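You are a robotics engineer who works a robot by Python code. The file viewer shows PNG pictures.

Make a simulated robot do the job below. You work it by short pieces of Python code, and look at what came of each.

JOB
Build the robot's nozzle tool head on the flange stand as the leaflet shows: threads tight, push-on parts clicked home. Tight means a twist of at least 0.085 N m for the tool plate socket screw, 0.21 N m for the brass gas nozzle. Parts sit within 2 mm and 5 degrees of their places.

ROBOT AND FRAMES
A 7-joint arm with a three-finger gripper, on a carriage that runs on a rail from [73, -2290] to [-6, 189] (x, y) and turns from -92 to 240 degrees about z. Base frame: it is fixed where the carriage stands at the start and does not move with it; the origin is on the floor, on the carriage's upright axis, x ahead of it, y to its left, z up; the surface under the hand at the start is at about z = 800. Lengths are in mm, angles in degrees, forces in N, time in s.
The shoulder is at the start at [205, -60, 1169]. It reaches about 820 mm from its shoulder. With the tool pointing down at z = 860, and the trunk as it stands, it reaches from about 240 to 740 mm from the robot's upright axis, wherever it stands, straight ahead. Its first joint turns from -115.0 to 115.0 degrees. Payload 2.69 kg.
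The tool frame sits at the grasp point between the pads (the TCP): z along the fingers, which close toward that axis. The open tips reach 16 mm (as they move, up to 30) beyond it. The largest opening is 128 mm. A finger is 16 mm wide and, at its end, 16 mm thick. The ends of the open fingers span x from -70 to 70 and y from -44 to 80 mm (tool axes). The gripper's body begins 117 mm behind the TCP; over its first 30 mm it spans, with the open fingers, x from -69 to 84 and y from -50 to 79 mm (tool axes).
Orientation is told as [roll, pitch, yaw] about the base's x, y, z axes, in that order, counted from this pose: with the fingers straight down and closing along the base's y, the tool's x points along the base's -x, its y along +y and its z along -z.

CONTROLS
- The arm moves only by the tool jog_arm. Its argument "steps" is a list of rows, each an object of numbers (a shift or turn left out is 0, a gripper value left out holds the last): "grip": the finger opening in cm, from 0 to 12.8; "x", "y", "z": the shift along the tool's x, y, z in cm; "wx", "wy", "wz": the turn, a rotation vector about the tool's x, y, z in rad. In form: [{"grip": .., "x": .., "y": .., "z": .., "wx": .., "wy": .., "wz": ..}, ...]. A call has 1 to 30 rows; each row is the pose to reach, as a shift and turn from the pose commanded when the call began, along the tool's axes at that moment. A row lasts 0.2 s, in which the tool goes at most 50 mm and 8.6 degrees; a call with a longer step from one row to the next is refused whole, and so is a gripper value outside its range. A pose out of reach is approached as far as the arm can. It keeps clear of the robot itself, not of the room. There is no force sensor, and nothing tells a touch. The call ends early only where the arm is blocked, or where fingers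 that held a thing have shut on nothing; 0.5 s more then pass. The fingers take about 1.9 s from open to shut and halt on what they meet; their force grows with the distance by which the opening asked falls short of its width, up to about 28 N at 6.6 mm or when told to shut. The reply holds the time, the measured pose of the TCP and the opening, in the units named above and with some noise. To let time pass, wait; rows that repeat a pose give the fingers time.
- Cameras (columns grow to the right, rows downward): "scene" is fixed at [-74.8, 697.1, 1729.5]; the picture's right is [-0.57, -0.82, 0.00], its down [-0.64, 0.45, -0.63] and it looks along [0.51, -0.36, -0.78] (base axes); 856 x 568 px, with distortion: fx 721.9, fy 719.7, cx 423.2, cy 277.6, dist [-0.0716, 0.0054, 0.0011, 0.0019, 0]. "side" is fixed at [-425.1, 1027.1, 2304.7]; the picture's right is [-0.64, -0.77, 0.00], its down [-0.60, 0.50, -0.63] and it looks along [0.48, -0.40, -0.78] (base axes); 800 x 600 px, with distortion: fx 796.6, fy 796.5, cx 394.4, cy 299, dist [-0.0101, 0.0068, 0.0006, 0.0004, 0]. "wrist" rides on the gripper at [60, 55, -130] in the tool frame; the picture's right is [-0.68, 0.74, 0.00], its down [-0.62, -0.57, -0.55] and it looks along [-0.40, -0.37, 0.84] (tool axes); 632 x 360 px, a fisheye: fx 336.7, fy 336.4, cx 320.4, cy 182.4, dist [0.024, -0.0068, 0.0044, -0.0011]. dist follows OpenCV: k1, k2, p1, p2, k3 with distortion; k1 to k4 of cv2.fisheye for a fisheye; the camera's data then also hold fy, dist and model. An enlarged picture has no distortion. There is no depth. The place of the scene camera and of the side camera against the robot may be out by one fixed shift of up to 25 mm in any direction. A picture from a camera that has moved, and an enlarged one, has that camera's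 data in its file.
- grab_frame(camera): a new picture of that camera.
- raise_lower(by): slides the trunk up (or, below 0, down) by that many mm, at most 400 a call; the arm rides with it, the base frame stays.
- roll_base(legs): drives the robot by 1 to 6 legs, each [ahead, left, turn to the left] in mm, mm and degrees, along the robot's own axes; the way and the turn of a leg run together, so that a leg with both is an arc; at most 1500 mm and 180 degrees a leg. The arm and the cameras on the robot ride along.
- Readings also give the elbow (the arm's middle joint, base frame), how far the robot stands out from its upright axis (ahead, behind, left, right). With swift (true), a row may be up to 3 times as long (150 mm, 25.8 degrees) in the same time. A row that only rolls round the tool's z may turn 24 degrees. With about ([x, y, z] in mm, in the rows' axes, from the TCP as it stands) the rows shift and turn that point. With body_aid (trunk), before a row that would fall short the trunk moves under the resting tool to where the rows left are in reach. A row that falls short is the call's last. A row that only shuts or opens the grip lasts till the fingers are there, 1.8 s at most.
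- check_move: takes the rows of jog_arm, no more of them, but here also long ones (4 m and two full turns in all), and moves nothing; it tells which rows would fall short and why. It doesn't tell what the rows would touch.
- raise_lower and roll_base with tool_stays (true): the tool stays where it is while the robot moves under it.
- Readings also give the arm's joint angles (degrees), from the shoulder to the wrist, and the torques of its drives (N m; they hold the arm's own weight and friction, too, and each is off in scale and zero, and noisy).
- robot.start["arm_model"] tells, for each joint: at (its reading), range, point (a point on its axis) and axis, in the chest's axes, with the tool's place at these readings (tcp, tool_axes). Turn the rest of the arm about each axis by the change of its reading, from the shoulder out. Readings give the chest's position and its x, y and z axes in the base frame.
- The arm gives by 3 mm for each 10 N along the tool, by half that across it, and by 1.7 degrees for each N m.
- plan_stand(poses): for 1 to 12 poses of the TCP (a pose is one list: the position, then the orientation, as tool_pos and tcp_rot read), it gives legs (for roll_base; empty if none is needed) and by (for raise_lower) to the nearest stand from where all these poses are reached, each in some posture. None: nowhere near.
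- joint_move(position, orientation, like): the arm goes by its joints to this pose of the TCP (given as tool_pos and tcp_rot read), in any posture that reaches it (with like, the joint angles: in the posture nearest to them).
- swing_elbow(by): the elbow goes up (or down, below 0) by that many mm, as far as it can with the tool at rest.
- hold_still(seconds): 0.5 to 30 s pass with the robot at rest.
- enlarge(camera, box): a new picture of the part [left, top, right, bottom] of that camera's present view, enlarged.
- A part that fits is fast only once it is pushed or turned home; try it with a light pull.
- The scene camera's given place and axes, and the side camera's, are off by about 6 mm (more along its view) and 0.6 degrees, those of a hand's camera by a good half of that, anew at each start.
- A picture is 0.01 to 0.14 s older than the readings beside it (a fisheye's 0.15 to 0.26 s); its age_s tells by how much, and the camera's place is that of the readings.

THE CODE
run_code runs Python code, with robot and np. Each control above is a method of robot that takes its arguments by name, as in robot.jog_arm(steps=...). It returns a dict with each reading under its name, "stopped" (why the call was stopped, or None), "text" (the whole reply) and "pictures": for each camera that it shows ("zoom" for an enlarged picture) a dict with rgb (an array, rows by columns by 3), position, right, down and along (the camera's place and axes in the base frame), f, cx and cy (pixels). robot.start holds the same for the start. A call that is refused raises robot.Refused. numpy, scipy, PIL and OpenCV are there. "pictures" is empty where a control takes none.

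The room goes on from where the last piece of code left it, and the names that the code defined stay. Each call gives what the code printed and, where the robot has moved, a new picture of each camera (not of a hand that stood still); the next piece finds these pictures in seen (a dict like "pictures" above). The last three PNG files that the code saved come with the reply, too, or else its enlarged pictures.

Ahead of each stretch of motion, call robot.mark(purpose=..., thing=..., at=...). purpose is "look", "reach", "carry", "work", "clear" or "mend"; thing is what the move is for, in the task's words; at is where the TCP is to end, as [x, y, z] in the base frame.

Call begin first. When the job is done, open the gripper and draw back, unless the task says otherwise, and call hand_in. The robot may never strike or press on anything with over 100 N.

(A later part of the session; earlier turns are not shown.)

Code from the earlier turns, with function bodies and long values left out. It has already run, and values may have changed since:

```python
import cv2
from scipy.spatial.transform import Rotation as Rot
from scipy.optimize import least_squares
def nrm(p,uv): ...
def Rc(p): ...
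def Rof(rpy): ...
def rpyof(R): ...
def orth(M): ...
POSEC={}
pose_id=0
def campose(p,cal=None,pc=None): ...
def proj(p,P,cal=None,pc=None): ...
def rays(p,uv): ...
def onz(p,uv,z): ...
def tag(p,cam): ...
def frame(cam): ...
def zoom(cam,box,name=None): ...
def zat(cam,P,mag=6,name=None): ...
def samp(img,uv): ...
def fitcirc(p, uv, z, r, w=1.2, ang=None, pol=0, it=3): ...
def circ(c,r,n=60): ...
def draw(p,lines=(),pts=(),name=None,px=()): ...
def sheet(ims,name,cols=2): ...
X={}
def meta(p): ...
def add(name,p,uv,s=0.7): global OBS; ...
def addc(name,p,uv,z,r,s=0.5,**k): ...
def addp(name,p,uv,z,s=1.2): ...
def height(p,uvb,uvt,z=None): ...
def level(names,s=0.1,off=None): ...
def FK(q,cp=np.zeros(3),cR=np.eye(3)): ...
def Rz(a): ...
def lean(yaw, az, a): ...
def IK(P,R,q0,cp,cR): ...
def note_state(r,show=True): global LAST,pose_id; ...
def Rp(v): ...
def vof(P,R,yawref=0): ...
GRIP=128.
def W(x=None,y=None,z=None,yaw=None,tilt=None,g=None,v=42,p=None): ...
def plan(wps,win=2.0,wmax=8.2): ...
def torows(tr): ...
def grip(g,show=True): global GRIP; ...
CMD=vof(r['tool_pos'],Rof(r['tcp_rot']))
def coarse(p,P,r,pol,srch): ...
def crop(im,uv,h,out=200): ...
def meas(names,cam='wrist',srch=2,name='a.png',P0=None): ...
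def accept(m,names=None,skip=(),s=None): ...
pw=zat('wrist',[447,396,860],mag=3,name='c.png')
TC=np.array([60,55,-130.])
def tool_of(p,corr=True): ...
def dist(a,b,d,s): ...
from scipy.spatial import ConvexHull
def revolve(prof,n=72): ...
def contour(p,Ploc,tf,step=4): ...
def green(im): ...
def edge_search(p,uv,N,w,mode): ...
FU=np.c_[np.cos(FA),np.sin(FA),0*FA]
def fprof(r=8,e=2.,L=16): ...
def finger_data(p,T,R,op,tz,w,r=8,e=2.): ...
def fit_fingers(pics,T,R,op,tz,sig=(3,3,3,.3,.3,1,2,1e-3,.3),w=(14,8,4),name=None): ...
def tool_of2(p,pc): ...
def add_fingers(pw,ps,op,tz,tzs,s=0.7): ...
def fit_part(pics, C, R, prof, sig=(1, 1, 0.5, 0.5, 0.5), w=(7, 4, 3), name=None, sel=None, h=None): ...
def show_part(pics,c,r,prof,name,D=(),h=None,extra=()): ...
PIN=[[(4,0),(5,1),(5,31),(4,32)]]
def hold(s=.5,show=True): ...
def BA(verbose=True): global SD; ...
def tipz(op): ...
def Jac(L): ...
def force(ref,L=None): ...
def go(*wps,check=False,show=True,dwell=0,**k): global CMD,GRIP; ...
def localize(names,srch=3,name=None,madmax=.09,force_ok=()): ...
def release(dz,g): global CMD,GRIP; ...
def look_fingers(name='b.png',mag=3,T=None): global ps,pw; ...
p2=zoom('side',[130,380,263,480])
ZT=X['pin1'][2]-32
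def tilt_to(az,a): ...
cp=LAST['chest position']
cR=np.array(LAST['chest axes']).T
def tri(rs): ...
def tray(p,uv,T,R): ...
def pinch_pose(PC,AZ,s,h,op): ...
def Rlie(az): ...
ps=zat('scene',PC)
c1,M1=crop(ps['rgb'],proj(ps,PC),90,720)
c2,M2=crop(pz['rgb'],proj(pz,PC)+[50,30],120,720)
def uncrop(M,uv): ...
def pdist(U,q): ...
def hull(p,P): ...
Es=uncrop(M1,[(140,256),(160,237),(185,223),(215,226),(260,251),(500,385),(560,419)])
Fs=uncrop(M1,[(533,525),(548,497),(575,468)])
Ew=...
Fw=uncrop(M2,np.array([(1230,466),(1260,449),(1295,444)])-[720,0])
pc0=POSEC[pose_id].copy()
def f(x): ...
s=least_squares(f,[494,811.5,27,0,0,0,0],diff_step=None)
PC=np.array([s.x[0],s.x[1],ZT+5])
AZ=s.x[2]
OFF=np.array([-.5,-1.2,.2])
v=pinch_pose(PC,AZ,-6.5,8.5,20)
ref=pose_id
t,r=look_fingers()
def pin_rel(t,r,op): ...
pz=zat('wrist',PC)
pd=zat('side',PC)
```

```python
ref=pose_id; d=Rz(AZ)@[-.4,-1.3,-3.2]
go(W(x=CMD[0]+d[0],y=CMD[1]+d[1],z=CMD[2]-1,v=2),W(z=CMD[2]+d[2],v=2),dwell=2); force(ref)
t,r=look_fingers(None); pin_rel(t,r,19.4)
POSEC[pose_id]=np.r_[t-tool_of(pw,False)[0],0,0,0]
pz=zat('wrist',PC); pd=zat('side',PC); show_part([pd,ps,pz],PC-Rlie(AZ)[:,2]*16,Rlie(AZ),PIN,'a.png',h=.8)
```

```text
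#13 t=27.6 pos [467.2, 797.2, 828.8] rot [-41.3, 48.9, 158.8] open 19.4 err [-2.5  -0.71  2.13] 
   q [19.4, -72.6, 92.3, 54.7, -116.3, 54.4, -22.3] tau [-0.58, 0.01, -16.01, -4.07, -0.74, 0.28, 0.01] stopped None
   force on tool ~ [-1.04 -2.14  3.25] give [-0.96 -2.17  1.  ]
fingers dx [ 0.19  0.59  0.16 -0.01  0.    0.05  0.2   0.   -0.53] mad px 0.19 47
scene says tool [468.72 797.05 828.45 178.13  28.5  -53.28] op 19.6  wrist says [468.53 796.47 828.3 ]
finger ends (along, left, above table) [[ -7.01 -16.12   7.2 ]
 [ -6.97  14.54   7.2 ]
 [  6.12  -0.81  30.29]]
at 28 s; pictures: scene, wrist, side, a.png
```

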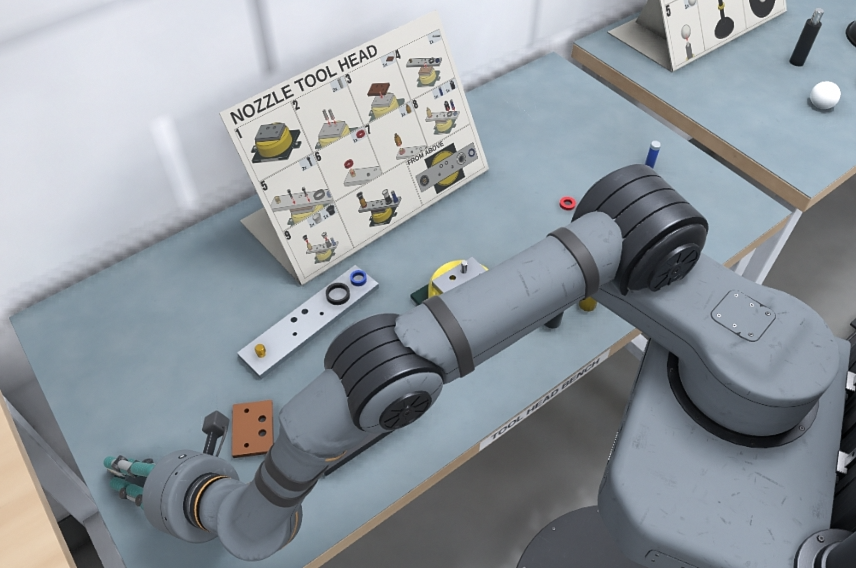

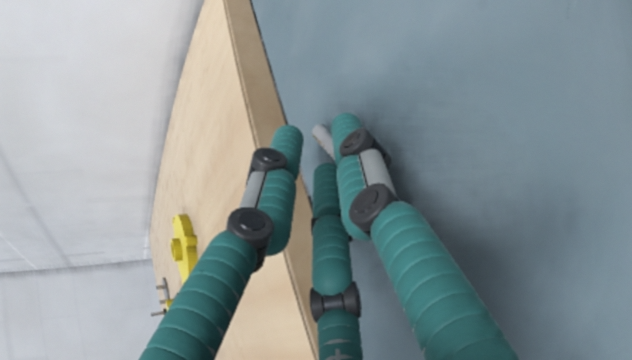

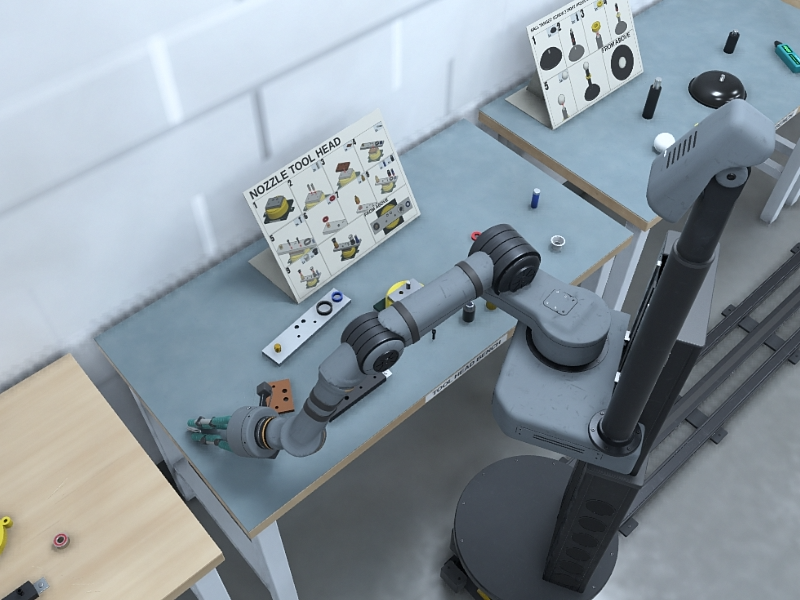

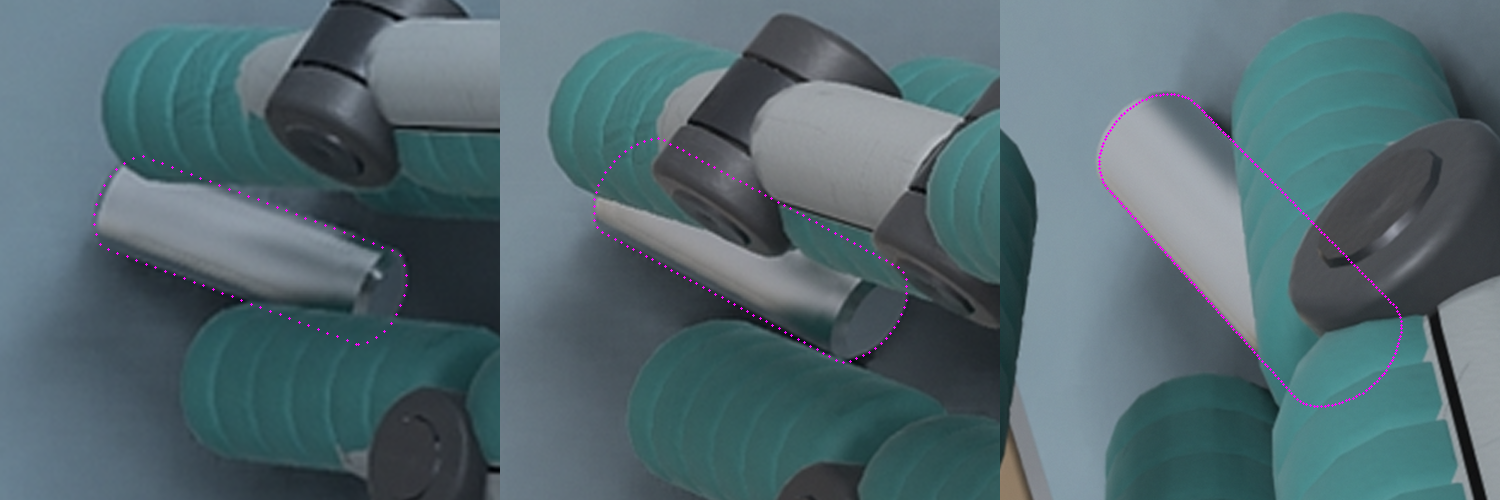

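```python
release(-0.6,9.5); force(ref); hold(.5)
t,r=look_fingers(None); pin_rel(t,r,LAST['opening']-.4)
POSEC[pose_id]=np.r_[t-tool_of(pw,False)[0],0,0,0]
pz=zat('wrist',PC); pd=zat('side',PC); show_part([pd,ps,pz],PC-Rlie(AZ)[:,2]*16,Rlie(AZ),PIN,'a.png',h=.8)
```

```text
#14 t=28.8 pos [467.5, 799.1, 826.2] rot [-41.0, 48.6, 159.1] open 13.4 err [-2.2   1.19  0.13] 
   q [19.0, -72.0, 92.4, 54.4, -116.1, 53.8, -22.4] tau [0.53, 0.88, -15.68, -3.46, -0.38, 0.83, -0.06] stopped None
   force on tool ~ [-1.07  0.76  2.09] give [-0.66 -0.27 -1.  ]
#15 t=29.3 pos [467.5, 799.1, 826.2] rot [-41.0, 48.6, 159.2] open 13.4 err [-2.2   1.19  0.13] 
   q [19.0, -71.9, 92.4, 54.4, -116.1, 53.8, -22.5] tau [0.61, 0.69, -15.45, -3.5, -0.37, 0.8, -0.01] stopped None
fingers dx [ 0.29 -0.51  0.06 -0.01  0.    0.02 -0.22 -0.   -0.49] mad px 0.19 43
scene says tool [469.16 798.78 827.16 178.36  28.58 -52.93] op 12.4  wrist says [468.87 799.29 827.1 ]
finger ends (along, left, above table) [[ -5.68 -11.95   7.56]
 [ -5.75  13.16   7.56]
 [  5.11   0.63  26.43]]
at 29 s; pictures: scene, wrist, side, a.png
```

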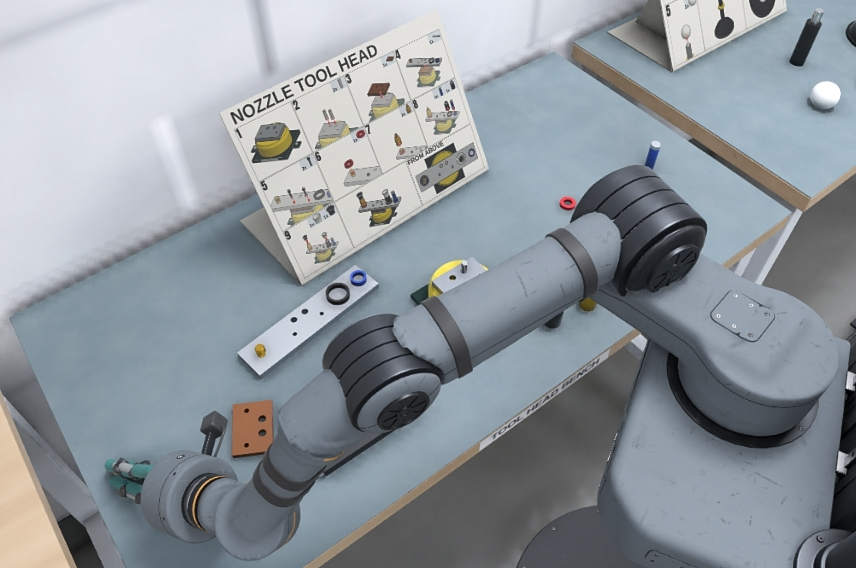

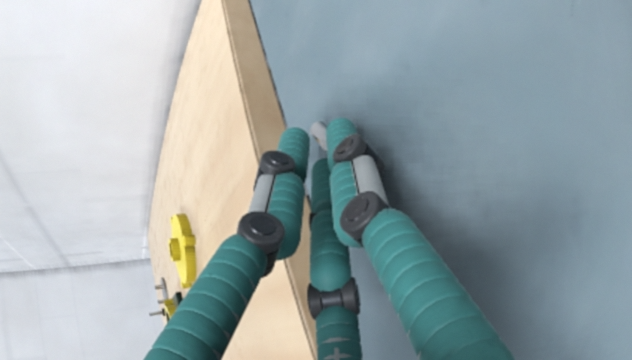

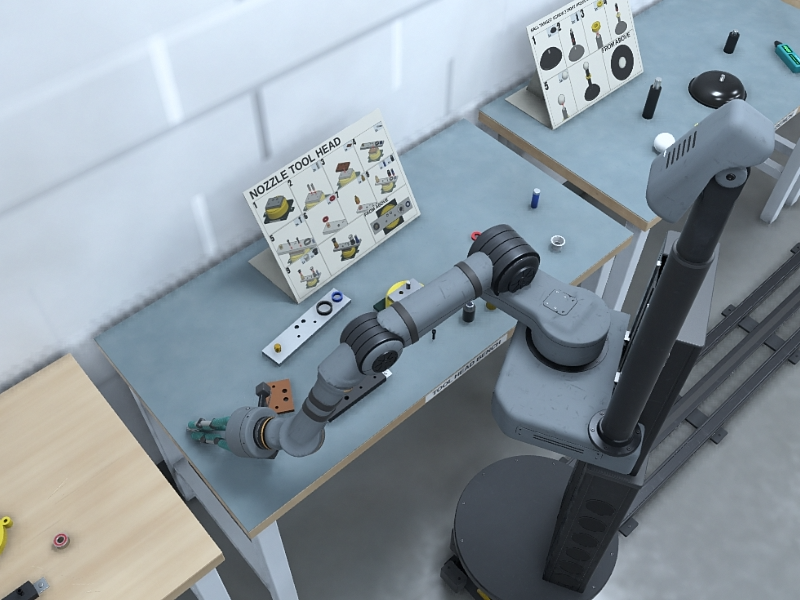

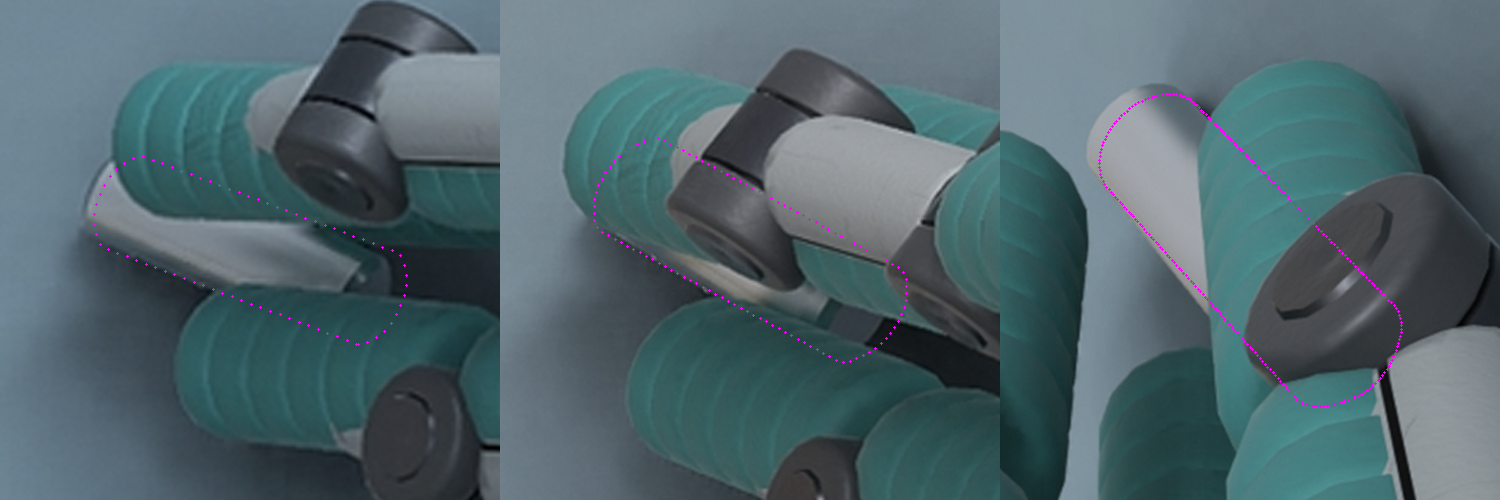

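```python
Rpin=Rlie(AZ); Cfar=PC+Rpin[:,2]*17.3+Rz(AZ)@[0,.3,0]; Rb=Rpin@np.diag([1,-1,-1.])   # part frame: origin at the end that goes into the hole
HC=(Cfar-t)@r; HR=r.T@Rb; print(HC,HR[:,2])
robot.mark(purpose='carry',thing='second dowel pin',at=[481,283,895])
go(W(z=CMD[2]+12,v=4),W(x=CMD[0]-8,y=CMD[1]-25,z=CMD[2]+32,v=10),dwell=1)
t,r=look_fingers(None); POSEC[pose_id]=np.r_[t-tool_of(pw,False)[0],0,0,0]
c=t+r@HC; pz=zat('wrist',c); pd=zat('side',c); show_part([pd,ps,pz],c,r@HR,PIN,'a.png',h=.8)
def place_pose(C,HC,HR,yaw):
    R=Rp([0,0,0,yaw,0,0]); z=R@HR[:,2]; k=np.cross(z,[0,0,1]); ang=np.arctan2(np.linalg.norm(k),z[2])
    if ang>1e-9: R=Rot.from_rotvec(k/np.linalg.norm(k)*ang).as_matrix()@R
    return vof(C-R@HC,R,yaw)
v=place_pose(X['sD1']+[0,0,7],HC,HR,200); print(v)
wp=[W(x=445,y=640,z=950,yaw=183,tilt=tilt_to(30,38),v=26),W(p=v,z=v[2]+50,yaw=v[3],tilt=v[4:],v=28),W(z=v[2],v=10)]
go(*wp,check=True,wmax=6,dwell=2)
q=np.array(LAST['joint angles'])
for vv in plan(wp,wmax=6)[::3]:
    q,e=IK(vv[:3],Rp(vv),q,cp,cR); print(vv,q,round(e,2))
```

```text
[ 1.9  -0.68 49.74] [-0.43  0.25 -0.87]
#16 t=31.7 pos [461.0, 773.2, 858.9] rot [-40.8, 48.7, 159.1] open 13.4 err [-0.7   0.29  0.83] 
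   q [27.7, -82.0, 84.9, 63.7, -116.7, 55.1, -20.7] tau [-0.75, 0.39, -17.16, -4.55, -0.79, 0.98, -0.01] stopped None
fingers dx [ 0.81 -0.7   0.38 -0.   -0.01 -0.02 -0.28  0.   -0.52] mad px 0.20 59
scene says tool [462.03 773.85 858.64 178.2   28.35 -52.93] op 12.3  wrist says [461.22 774.55 858.26]
[480.34 282.37 909.96 200.   -22.76  19.31]
29 would fall short: row 19, 20, 21, 22, 23, 24, 25, 26, 27, 28, 29 (row 19: joint 7 at its end (1 is at the shoulder); short by 25.0 mm and 5.0 degrees; another posture of the arm reaches the last pose; with body_aid the robot looks for a place from which the rows are in reach)
[461.06 767.82 861.6  178.39  28.   -52.11   9.5 ] [  29.68  -83.66   83.09   65.94 -116.45   54.16  -20.36] 0.0
[454.04 711.97 900.22 180.41  24.07 -43.72   9.5 ] [  39.07  -90.18   67.03   83.81 -110.41   43.83  -21.92] 0.0
[446.68 649.85 941.87 182.67  19.6  -34.4    9.5 ] [ 40.91 -87.2   50.05 101.05 -99.58  31.91 -30.42] 0.0
[451.64 572.77 951.87 186.2   11.15 -23.09   9.5 ] [ 27.05 -61.76  35.69 119.03 -78.33  19.   -56.36] 0.0
[459.62 492.03 954.12 190.03   1.72 -11.3    9.5 ] [  28.83  -51.46   32.4   116.88  -26.93   27.44 -126.65] 0.0
[467.6  411.29 956.37 193.87  -7.71   0.49   9.5 ] [  31.23  -42.72   34.8   109.67  -20.85   48.07 -158.57] 0.0
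[475.58 330.55 958.62 197.71 -17.13  12.27   9.5 ] [  37.14  -42.26   41.13  101.6   -28.7    66.01 -172.  ] 17.8
[480.34 282.37 948.27 200.   -22.76  19.31   9.5 ] [  29.8   -29.31   44.31  106.27  -35.47   64.68 -172.  ] 43.73
[480.34 282.37 919.3  200.   -22.76  19.31   9.5 ] [  27.77  -25.7    48.81  104.96  -34.99   61.32 -172.  ] 35.91
at 32 s; pictures: scene, wrist, side, a.png
```

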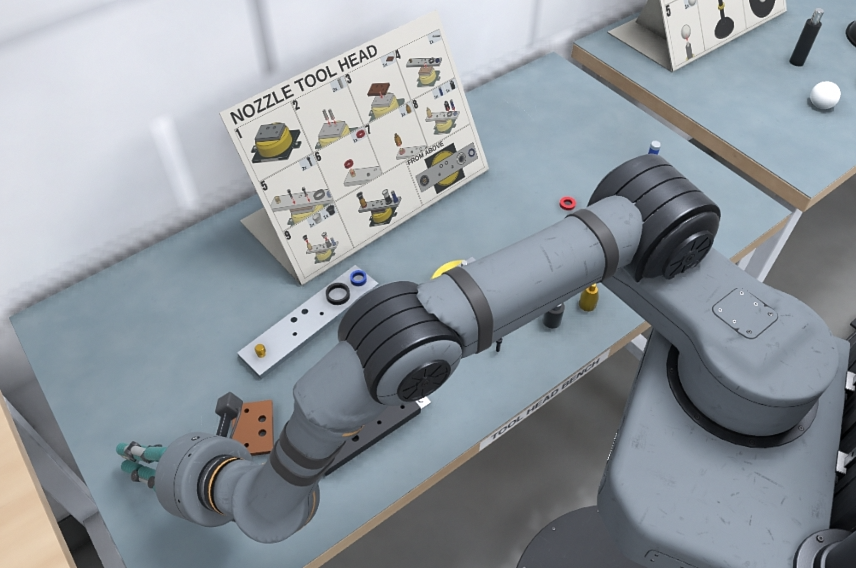

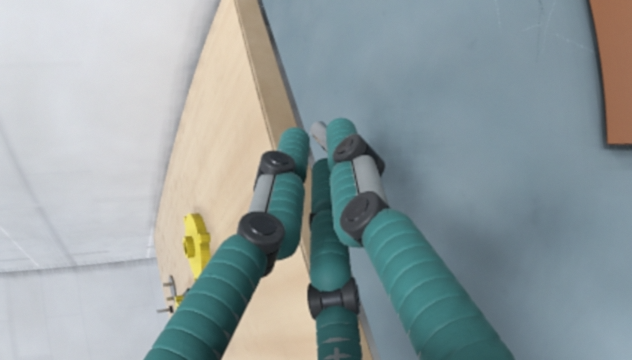

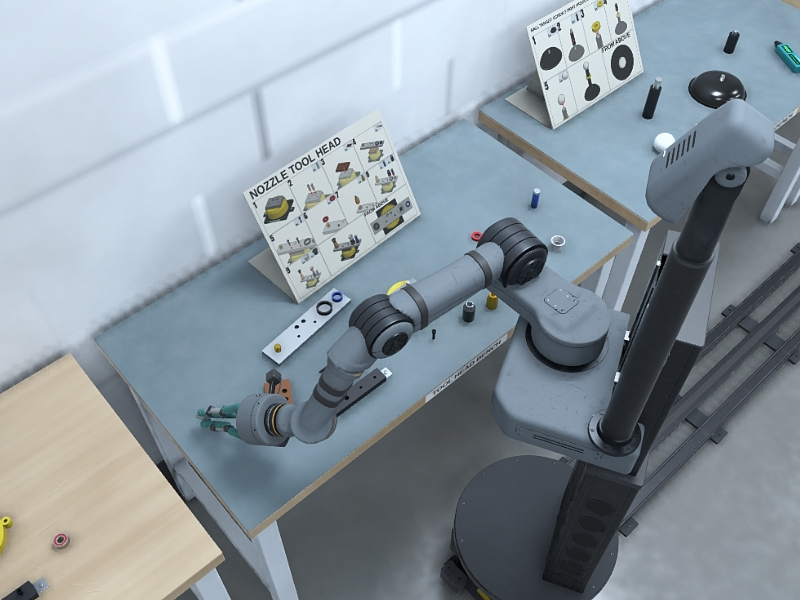

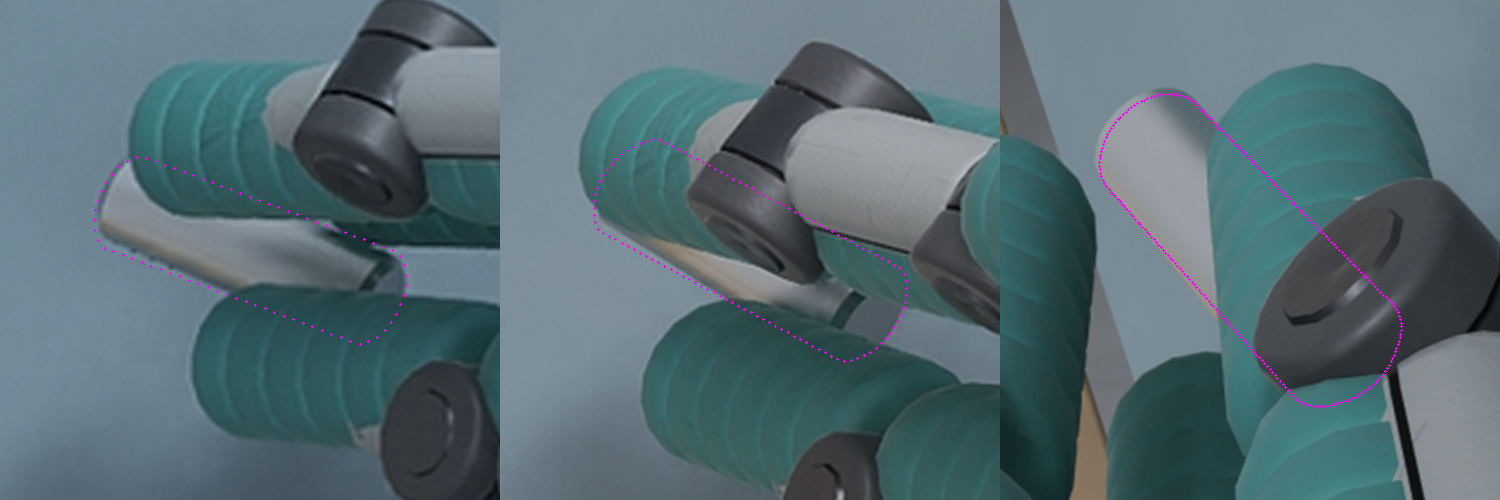

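```python
def finger_cloud(v,op):
    R=Rp(v); L=np.concatenate([revolve([(8,-z) for z in np.arange(0,25,1.)]+[(r_,0) for r_ in (2,4,6)],48)+FU[k]*(op/2+8)+[0,0,tipz(op)] for k in range(3)]); return L@R.T+v[:3]
def cyl_gap(P,c,r,ztop):
    dr=np.hypot(*(P[:,:2]-c[:2]).T)-r; dz=P[:,2]-ztop; return np.where((dr<0)&(dz<0),np.maximum(dr,dz),np.hypot(np.maximum(dr,0),np.maximum(dz,0))).min()
FX=(X['sD1']+X['sD2']-X['sS1']-X['sS2']); FY=X['sS1']-X['sS2']; FAZ=np.degrees(np.arctan2(FY[1],FY[0]))-90; RF=Rz(FAZ); FC=(X['sD1']+X['sD2']+X['sS1']+X['sS2'])/4-RF[:,0]*3; print(FAZ,FC)
for yaw in (165,170,175,180,185):
    v=place_pose(X['sD1']-[0,0,7],HC,HR,yaw); o=[]
    for op in (12.4,17.5):
        P=finger_cloud(v,op); Lc=(P-FC)@RF; ins=(abs(Lc[:,0])<28)&(abs(Lc[:,1])<40); o+=[cyl_gap(P,X['sD2'],5,X['sD2'][2]+20),Lc[ins,2].min()]
    print(yaw,np.array(o))
    v=place_pose(X['sD1']+[0,0,7],HC,HR,yaw)
    go(W(x=445,y=640,z=950,yaw=176,tilt=tilt_to(28,38),v=26),W(p=v,z=v[2]+50,yaw=v[3],tilt=v[4:],v=28),W(z=v[2]-16,v=14),check=True,wmax=6)
```

```text
1.6695423711302055 [452.03 253.16 858.83]
165 [-0.32  8.86 -1.94 12.11]
27 every row is in reach
170 [ 0.71  8.23 -1.12 12.11]
27 every row is in reach
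175 [ 1.78  6.94 -0.48 12.11]
27 every row is in reach
180 [2.88 5.94 0.73 5.64]
27 would fall short: row 20, 21, 22, 23, 24, 25, 26, 27 (row 20: joint 7 at its end (1 is at the shoulder); short by 17.0 mm and 3.0 degrees; another posture of the arm reaches the last pose; with body_aid the robot looks for a place from which the rows are in reach)
185 [4.01 4.9  2.01 4.68]
26 would fall short: row 19, 20, 21, 22, 23, 24, 25, 26 (row 19: joint 7 at its end (1 is at the shoulder); short by 18.0 mm and 3.0 degrees; another posture of the arm reaches the last pose; with body_aid the robot looks for a place from which the rows are in reach)
at 32 s; pictures: scene, wrist, side
```

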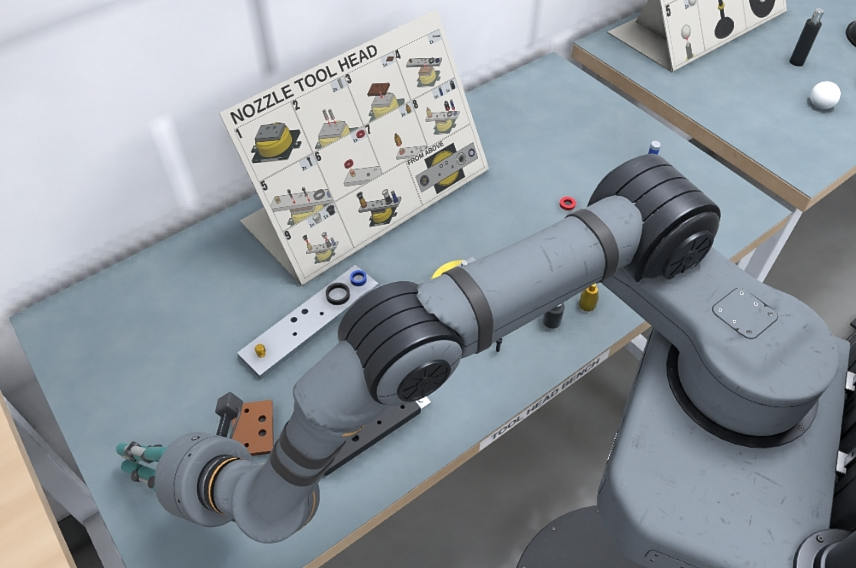

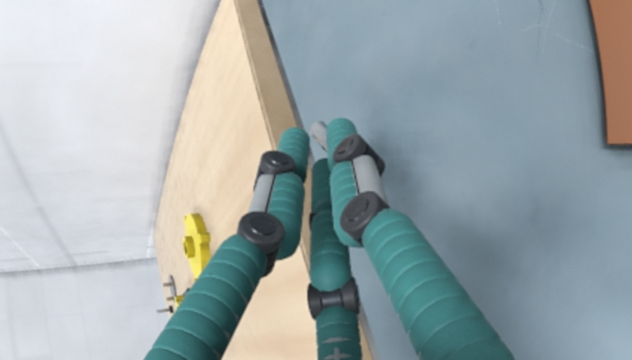

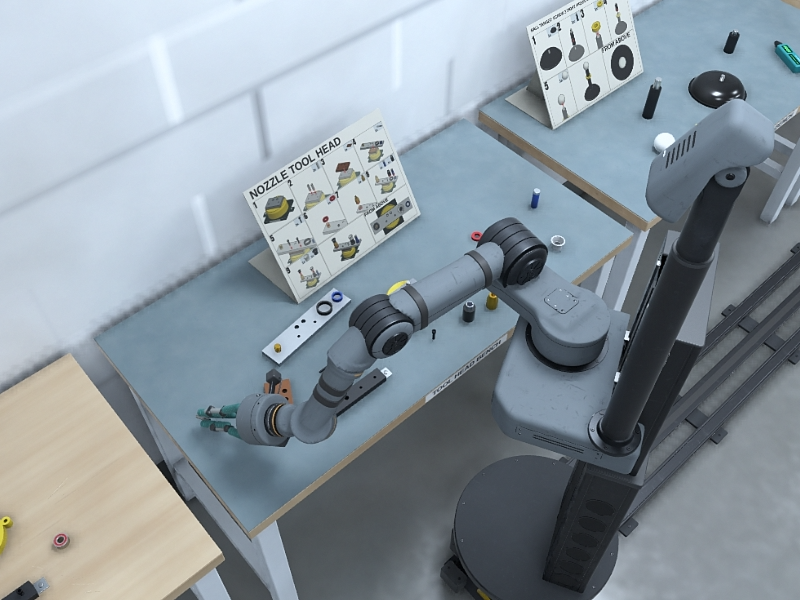

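```python
v=place_pose(X['sD1']+[0,0,7],HC,HR,175)
robot.mark(purpose='carry',thing='second dowel pin',at=(v[:3]-[0,0,14]).tolist())
go(W(x=445,y=640,z=955,yaw=174,tilt=tilt_to(28,38),v=28),W(p=v,z=v[2]+50,yaw=v[3],tilt=v[4:],v=28),W(z=v[2],v=10),wmax=6,dwell=2)
t,r=localize(['sS1','sS2','sD1','bar1','bar2','bar3','body','nozzle','cup','pD2','pS2'],name='c.png')
t_,r_=look_fingers()
c=t+r@HC; pz=zat('wrist',c+[0,0,10]); pd=zat('side',c)
c,rr=fit_part([ps,pz],c,r@HR,PIN,sig=(1,1,1,3,3),name='a.png',w=(9,5,3)); print(X['sD1'])
```

```text
#17 t=36.5 pos [479.3, 307.1, 957.7] rot [12.5, -20.2, 172.4] open 13.4 err [-7.19 32.58 47.74] 
   q [49.8, -46.3, 49.2, 84.4, -23.4, 83.1, -172.3] tau [-0.02, 0.09, -14.75, -3.18, 0.06, 0.55, -0.01] stopped None
localize ['sS1', 'sS2', 'sD1', 'body', 'pD2', 'pS2'] corr [ 0.92  0.64 -0.43  0.07  0.08 -0.07] cost 11.1 
   tool [480.01 307.89 957.02 174.46 -10.06  21.46] minus cmd [-6.47 33.37 47.06 -0.54  2.41 -5.66]
fingers dx [ 0.12  0.02  0.04 -0.02 -0.02 -0.08 -0.24 -0.   -0.18] mad px 0.30 94
scene says tool [480.14 307.9  957.06 174.37 -10.05  21.45] op 12.4  wrist says [480.01 307.89 957.02]
part at [464.47 299.57 910.89] tilt [ 0.74 -5.13] mad 0.24 n 240
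[465.7  264.57 858.83]
at 37 s; pictures: scene, wrist, side, c.png, b.png, a.png
```

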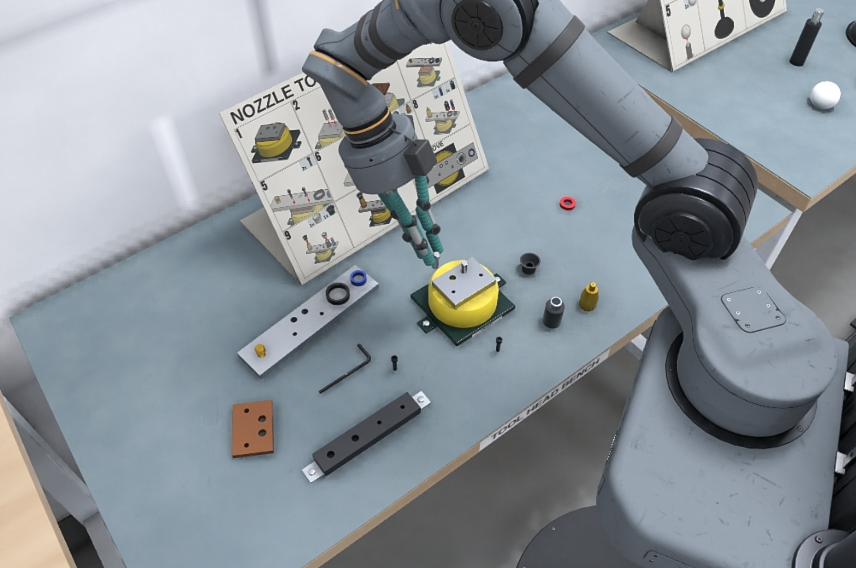

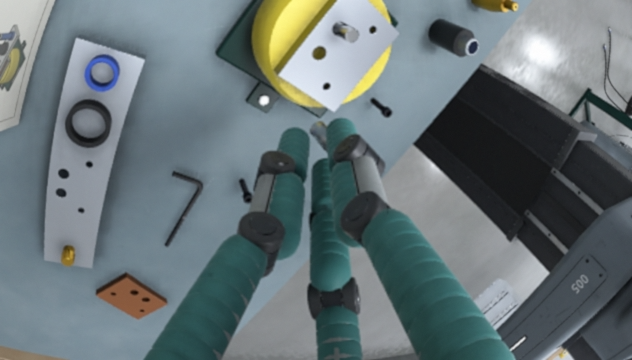

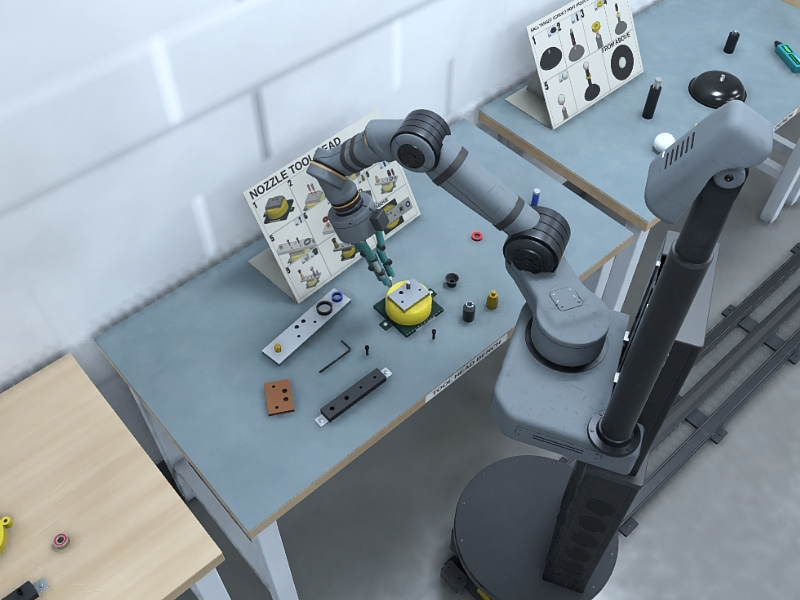

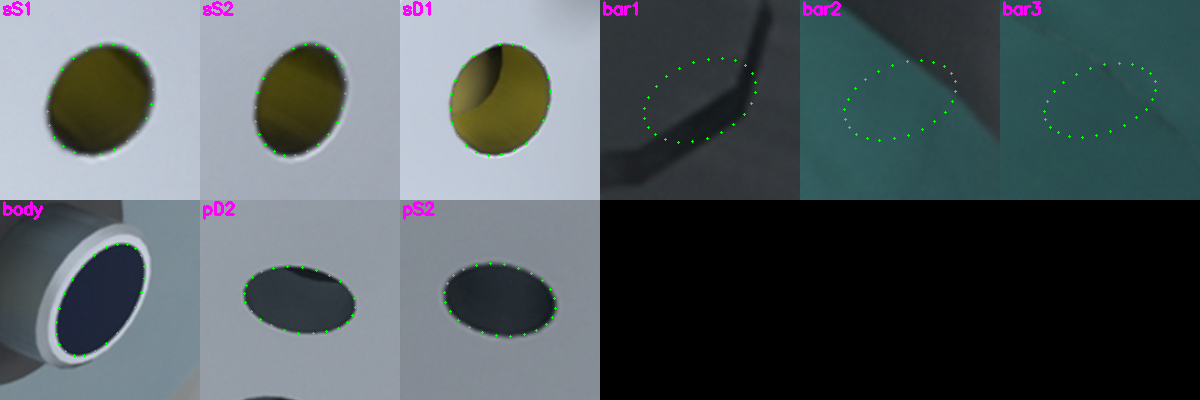

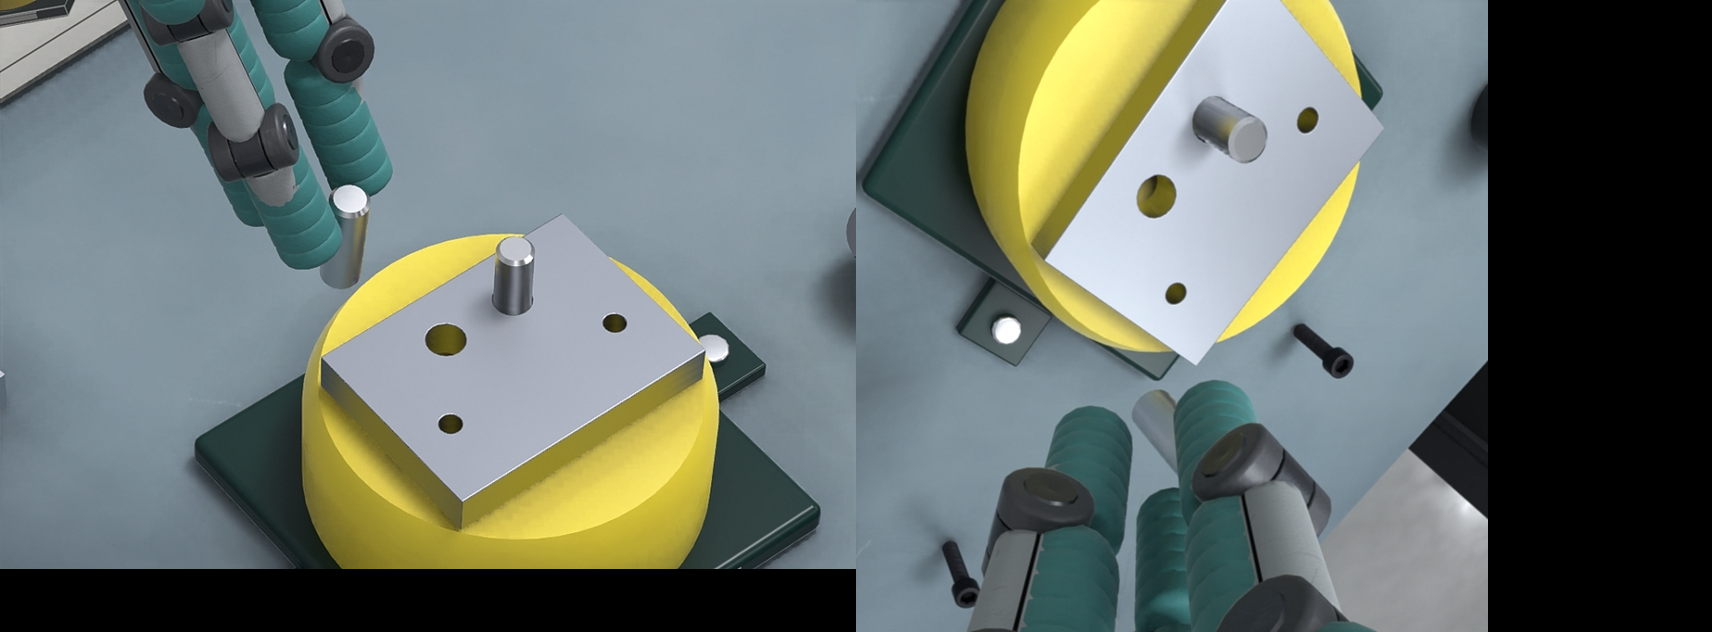

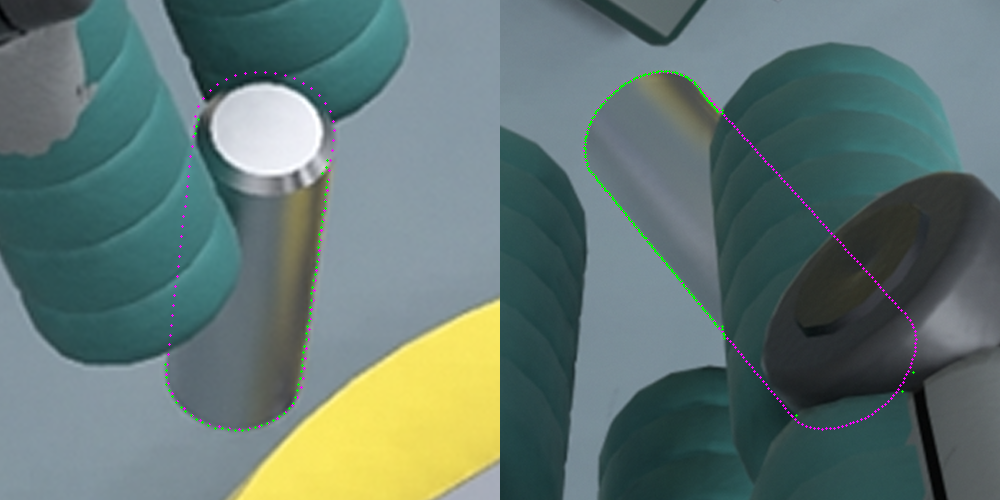

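```python
print(LAST['text'][:400]); print([k for k in LAST])
CMD=vof(t,r,175)
ft=fitcirc(ps,(350,200),c[2]+32,4,w=.5,pol=-1); print(ft['uv'],ft['r'],ft['mad'])
def fit_part(pics,C,R,prof,sig=(1,1,.5,.5,.5),w=(7,4,3),name=None,sel=None,h=None,pts=()):
    x=np.zeros(5); sig=np.array(sig,float)
    un=lambda x:(C+x[:3],Rot.from_rotvec(np.radians([x[3],x[4],0])).as_matrix()@R)
    for ww in w:
        c,r=un(x); tf=lambda L:L@r.T+c; D=[]
        for p in pics:
            for pr in prof:
                L,N=contour(p,revolve(pr),tf,2); uv=proj(p,tf(L)); E,g=edge_search(p,uv,N,ww,'part')
                g&=green(samp(p['rgb'],(E+N*3)[None]))[0]<.2
                for o in prof:
                    if o is not pr:
                        H=cv2.convexHull(proj(p,tf(revolve(o))).astype(np.float32)); g&=np.array([cv2.pointPolygonTest(H,(float(a),float(b)),True)<-1 for a,b in uv])
                if sel is not None: g&=sel(L,p)
                if g.sum()>1: D.append((p,L[g],N[g],E[g]))
        def f(x):
            c,r=un(x); e=np.concatenate([((proj(p,L@r.T+c)-E)*N).sum(1) for p,L,N,E in D]+[np.zeros(0)])
            return np.concatenate([np.sign(e)*np.sqrt(np.log1p(e*e)),x/sig]+[(proj(p,r@np.array(L,float)+c)-uv)*5 for p,L,uv in pts])
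        s=least_squares(f,x,x_scale=sig); x=s.x
    c,r=un(x)
    if name: show_part(pics,c,r,prof,name,D,h)
    print('part at',c,'tilt',np.degrees([-r[1,2],r[0,2]]),'mad %.2f n %d'%(np.median(np.abs(s.fun)),len(s.fun))); return c,r
c,rr=fit_part([ps,pz],c,rr,PIN,sig=(1,1,1,3,3),w=(5,3,3),pts=[(ps,[0,0,32],ft['uv'])])
HC=(c-t)@r; HR=r.T@rr; print(HC,HR[:,2])
for yaw in (95,100,105,110,165,168,170,172,174):
    v=place_pose(X['sD1']-[0,0,6],HC,HR,yaw); o=[]
    for op in (12.4,16.5):
        P=finger_cloud(v,op); Lc=(P-FC)@RF; ins=(abs(Lc[:,0])<28)&(abs(Lc[:,1])<40); o+=[cyl_gap(P,X['sD2'],5,X['sD2'][2]+20),Lc[ins,2].min()]
    print(yaw,v,np.array(o))
    if yaw>150: go(W(p=v,z=v[2]+30,yaw=v[3],tilt=v[4:],v=14),W(z=v[2],v=10),check=True,wmax=6)
```

```text
time: 36.5
tool_pos: [479.3, 307.1, 957.7]
tcp_rot: [12.5, -20.2, 172.4]
opening: 13.4
joint angles: [49.8, -46.3, 49.2, 84.4, -23.4, 83.1, -172.3]
joint torques: [-0.02, 0.09, -14.75, -3.18, 0.06, 0.55, -0.01]
elbow: [411.4, 268.3, 1347.9]
out of reach, approached as far as the arm can: row 20 (row 20: joint 7 at its end (1 is at the shoulder); short by 10.0 mm and 2.0 degrees)
joints allow a tur
['stopped', 'text', 'time', 'tool_pos', 'tcp_rot', 'opening', 'joint angles', 'joint torques', 'elbow', 'out of reach, approached as far as the arm can', "joints allow a turn about the tool's z of", 'trunk travel left (down, up)', 'robot x, y, heading', 'stands out', 'chest position', 'chest axes', 'cmd']
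[349.56 198.22] 4.119995972762027 0.1181269191815919
part at [464.53 299.53 910.81] tilt [ 0.15 -6.45] mad 0.26 n 242
[ 2.64 -0.41 49.37] [-0.45  0.21 -0.87]
95 [477.63 245.77 896.97  95.    25.63  15.05] [-0.46  2.53 -0.03  1.24]
100 [479.22 246.88 896.97 100.    24.22  17.22] [-0.45  2.85  0.39  1.69]
105 [480.71 248.13 896.97 105.    22.63  19.27] [-0.99  3.41 -0.52  2.36]
110 [482.09 249.5  896.97 110.    20.86  21.17] [-1.47  4.18 -1.26  3.21]
165 [487.45 269.35 896.97 165.    -5.37  29.23] [-1.17  9.45 -1.94 12.54]
9 would fall short: row 2, 3, 4, 5, 6, 7, 8, 9 (row 2: joint 7 at its end (1 is at the shoulder); short by 10.0 mm and 2.0 degrees; another posture of the arm reaches the last pose; with body_aid the robot looks for a place from which the rows are in reach)
168 [487.17 270.48 896.97 168.    -6.9   28.91] [-0.59  9.09 -1.63 12.54]
9 would fall short: row 2, 3, 4, 5, 6, 7, 8, 9 (row 2: joint 7 at its end (1 is at the shoulder); short by 10.0 mm and 2.0 degrees; another posture of the arm reaches the last pose; with body_aid the robot looks for a place from which the rows are in reach)
170 [486.95 271.23 896.97 170.    -7.9   28.65] [-0.19  9.09 -1.35  8.6 ]
9 would fall short: row 2, 3, 4, 5, 6, 7, 8, 9 (row 2: joint 7 at its end (1 is at the shoulder); short by 10.0 mm and 2.0 degrees; another posture of the arm reaches the last pose; with body_aid the robot looks for a place from which the rows are in reach)
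172 [486.71 271.96 896.97 172.    -8.9   28.36] [ 0.24  8.68 -0.93  8.34]
9 would fall short: row 2, 3, 4, 5, 6, 7, 8, 9 (row 2: joint 7 at its end (1 is at the shoulder); short by 10.0 mm and 2.0 degrees; another posture of the arm reaches the last pose; with body_aid the robot looks for a place from which the rows are in reach)
174 [486.44 272.69 896.97 174.    -9.88  28.03] [ 0.64  8.24 -0.84  8.03]
9 would fall short: row 2, 3, 4, 5, 6, 7, 8, 9 (row 2: joint 7 at its end (1 is at the shoulder); short by 10.0 mm and 1.0 degrees; another posture of the arm reaches the last pose; with body_aid the robot looks for a place from which the rows are in reach)
at 37 s; pictures: scene, wrist, side
```

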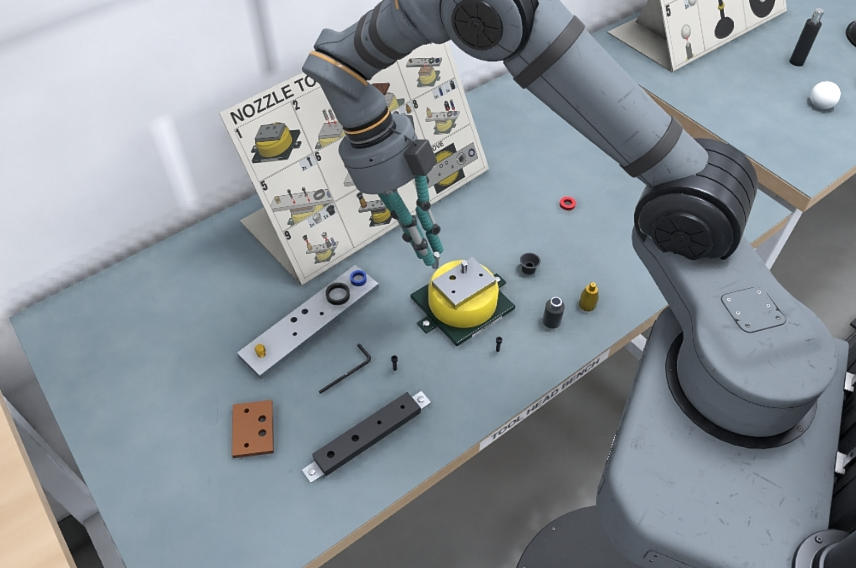

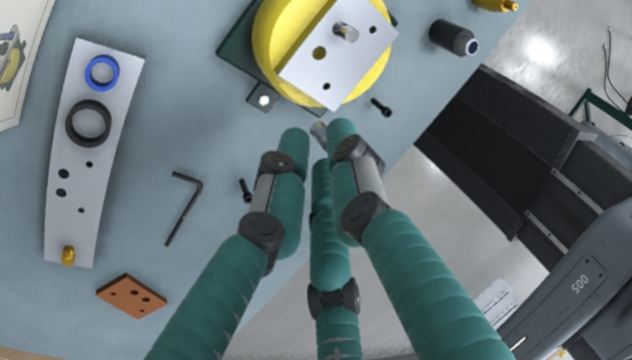

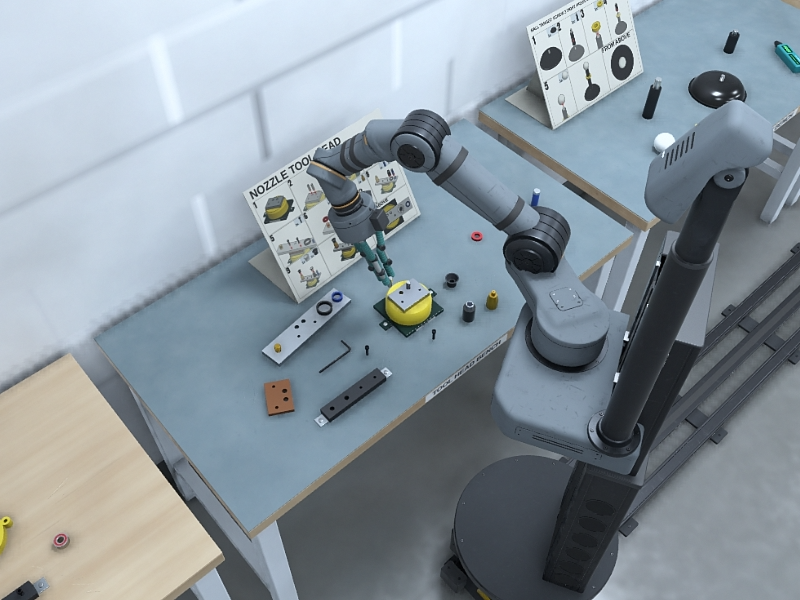

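```python
def go(*wps,check=False,show=True,dwell=0,**k):
    global CMD,GRIP
    tr=plan(wps,**k); rows=torows(tr)
    rows+=[{a:b for a,b in rows[-1].items() if a!='grip'}]*dwell; assert len(rows)<=30,len(rows)
    txt=robot.check_move(steps=rows)['text']
    if check: print(len(rows),txt); return
    assert txt.startswith('every'),txt
    r=robot.jog_arm(steps=rows); CMD=tr[-1][:6].copy(); GRIP=tr[-1][6]; note_state(r,show)
    if r['stopped'] or 'out of reach' in r['text']:
        CMD=vof(r['tool_pos'],Rof(r['tcp_rot']),CMD[3]); print(r['text']); raise RuntimeError('stopped')
    return r
cp=LAST['chest position']; cR=np.array(LAST['chest axes']).T; q0=np.array(LAST['joint angles'])
for yaw in (-140,-130,-120):
    v=place_pose(X['sD1']-[0,0,6],HC,HR,yaw); o=[]
    for op in (12.4,17.5):
        P=finger_cloud(v,op); Lc=(P-FC)@RF; ins=(abs(Lc[:,0])<28)&(abs(Lc[:,1])<40); o+=[cyl_gap(P,X['sD2'],5,X['sD2'][2]+20),Lc[ins,2].min()]
    print(yaw,v,np.array(o),IK(v[:3],Rp(v),q0+[0,0,0,0,0,0,310],cp,cR))
v=place_pose(X['sD1']+[0,0,48],HC,HR,-130); q1,e=IK(v[:3],Rp(v),q0+[0,0,0,0,0,0,310],cp,cR); print(q1,e)
for s_ in np.linspace(0,1,9):
    T_,R_,_,_=FK(q0+(q1-q0)*s_,cp,cR); print(T_+R_@HC,T_+R_@TC)
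```

```text
-140 [ 474.27  285.13  896.97 -140.    -27.02   12.36] [10.77  2.47  9.86  0.71] (array([ 50.61, -57.26,  57.62,  87.72, -36.09,  73.16, 166.97]), np.float64(0.0003982111003847235))
-130 [ 470.57  286.3   896.97 -130.    -28.76    7.48] [12.7   2.47 12.12  0.71] (array([ 52.54, -62.82,  56.18,  91.53, -38.56,  69.09, 165.3 ]), np.float64(0.0004909576342356507))
-120 [ 466.72  286.82  896.97 -120.    -29.62    2.37] [14.47  2.47 14.21  0.9 ] (array([ 55.03, -68.78,  54.72,  95.5 , -41.32,  64.76, 164.08]), np.float64(0.0006010230178482141))
[ 50.78 -60.74  47.68  93.99 -40.02  76.05 160.5 ] 0.0003982279622305729
[463.97 298.01 910.94] [ 579.43  267.28 1066.68]
[461.54 290.33 909.78] [ 529.35  251.68 1089.89]
[458.98 283.68 909.3 ] [ 475.17  270.9  1104.51]
[456.77 278.54 909.  ] [ 437.58  316.52 1100.64]
[455.57 274.85 908.47] [ 430.81  369.02 1078.91]
[455.94 272.16 907.63] [ 456.29  406.96 1050.32]
[458.03 269.82 906.78] [ 501.6   416.19 1030.1 ]
[461.52 267.34 906.38] [ 545.37  395.32 1029.35]
[465.71 264.57 906.83] [ 566.47  355.38 1048.71]
at 37 s; pictures: none, as the robot has not moved
```

```python
v=place_pose(X['sD1']+[0,0,48],HC,HR,-120); q1,e=IK(v[:3],Rp(v),q0+[-10,0,0,0,0,0,310],cp,cR); print(q1,e)
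robot.mark(purpose='mend',thing='second dowel pin',at=(v[:3]-[0,0,54]).tolist())
r_=robot.joint_move(position=v[:3].tolist(),orientation=rpyof(Rp(v)).tolist(),like=q1.tolist()); CMD=v.copy(); note_state(r_)
assert np.linalg.norm(np.array(r_['tool_pos'])-v[:3])<4 and r_['opening']>12
robot.mark(purpose='carry',thing='second dowel pin',at=(v[:3]-[0,0,54]).tolist())
go(W(z=v[2]-42,v=10),dwell=2)
t,r=localize(['sS1','sS2','sD1','bar1','bar2','bar3','body','nozzle','cup','pD2','pS2','washer'],name='c.png')
t_,r_=look_fingers()
c=t+r@HC; pz=zat('wrist',c+[0,0,10])
c,rr=fit_part([ps,pz],c,r@HR,PIN,sig=(.5,.5,.5,.5,.5),name='a.png',w=(5,3,3)); print(t+r@HC,X['sD1'])
```

```text
[ 49.63 -62.5   44.77 100.94 -42.2   69.56 159.88] 0.0005462466456203219
Traceback (most recent call last):
  File "code45", line 4, in <module>
    r_=robot.joint_move(position=v[:3].tolist(),orientation=rpyof(Rp(v)).tolist(),like=q1.tolist()); CMD=v.copy(); note_state(r_)
Refused: it found no way there; nothing moved
at 37 s; pictures: scene, wrist, side
```

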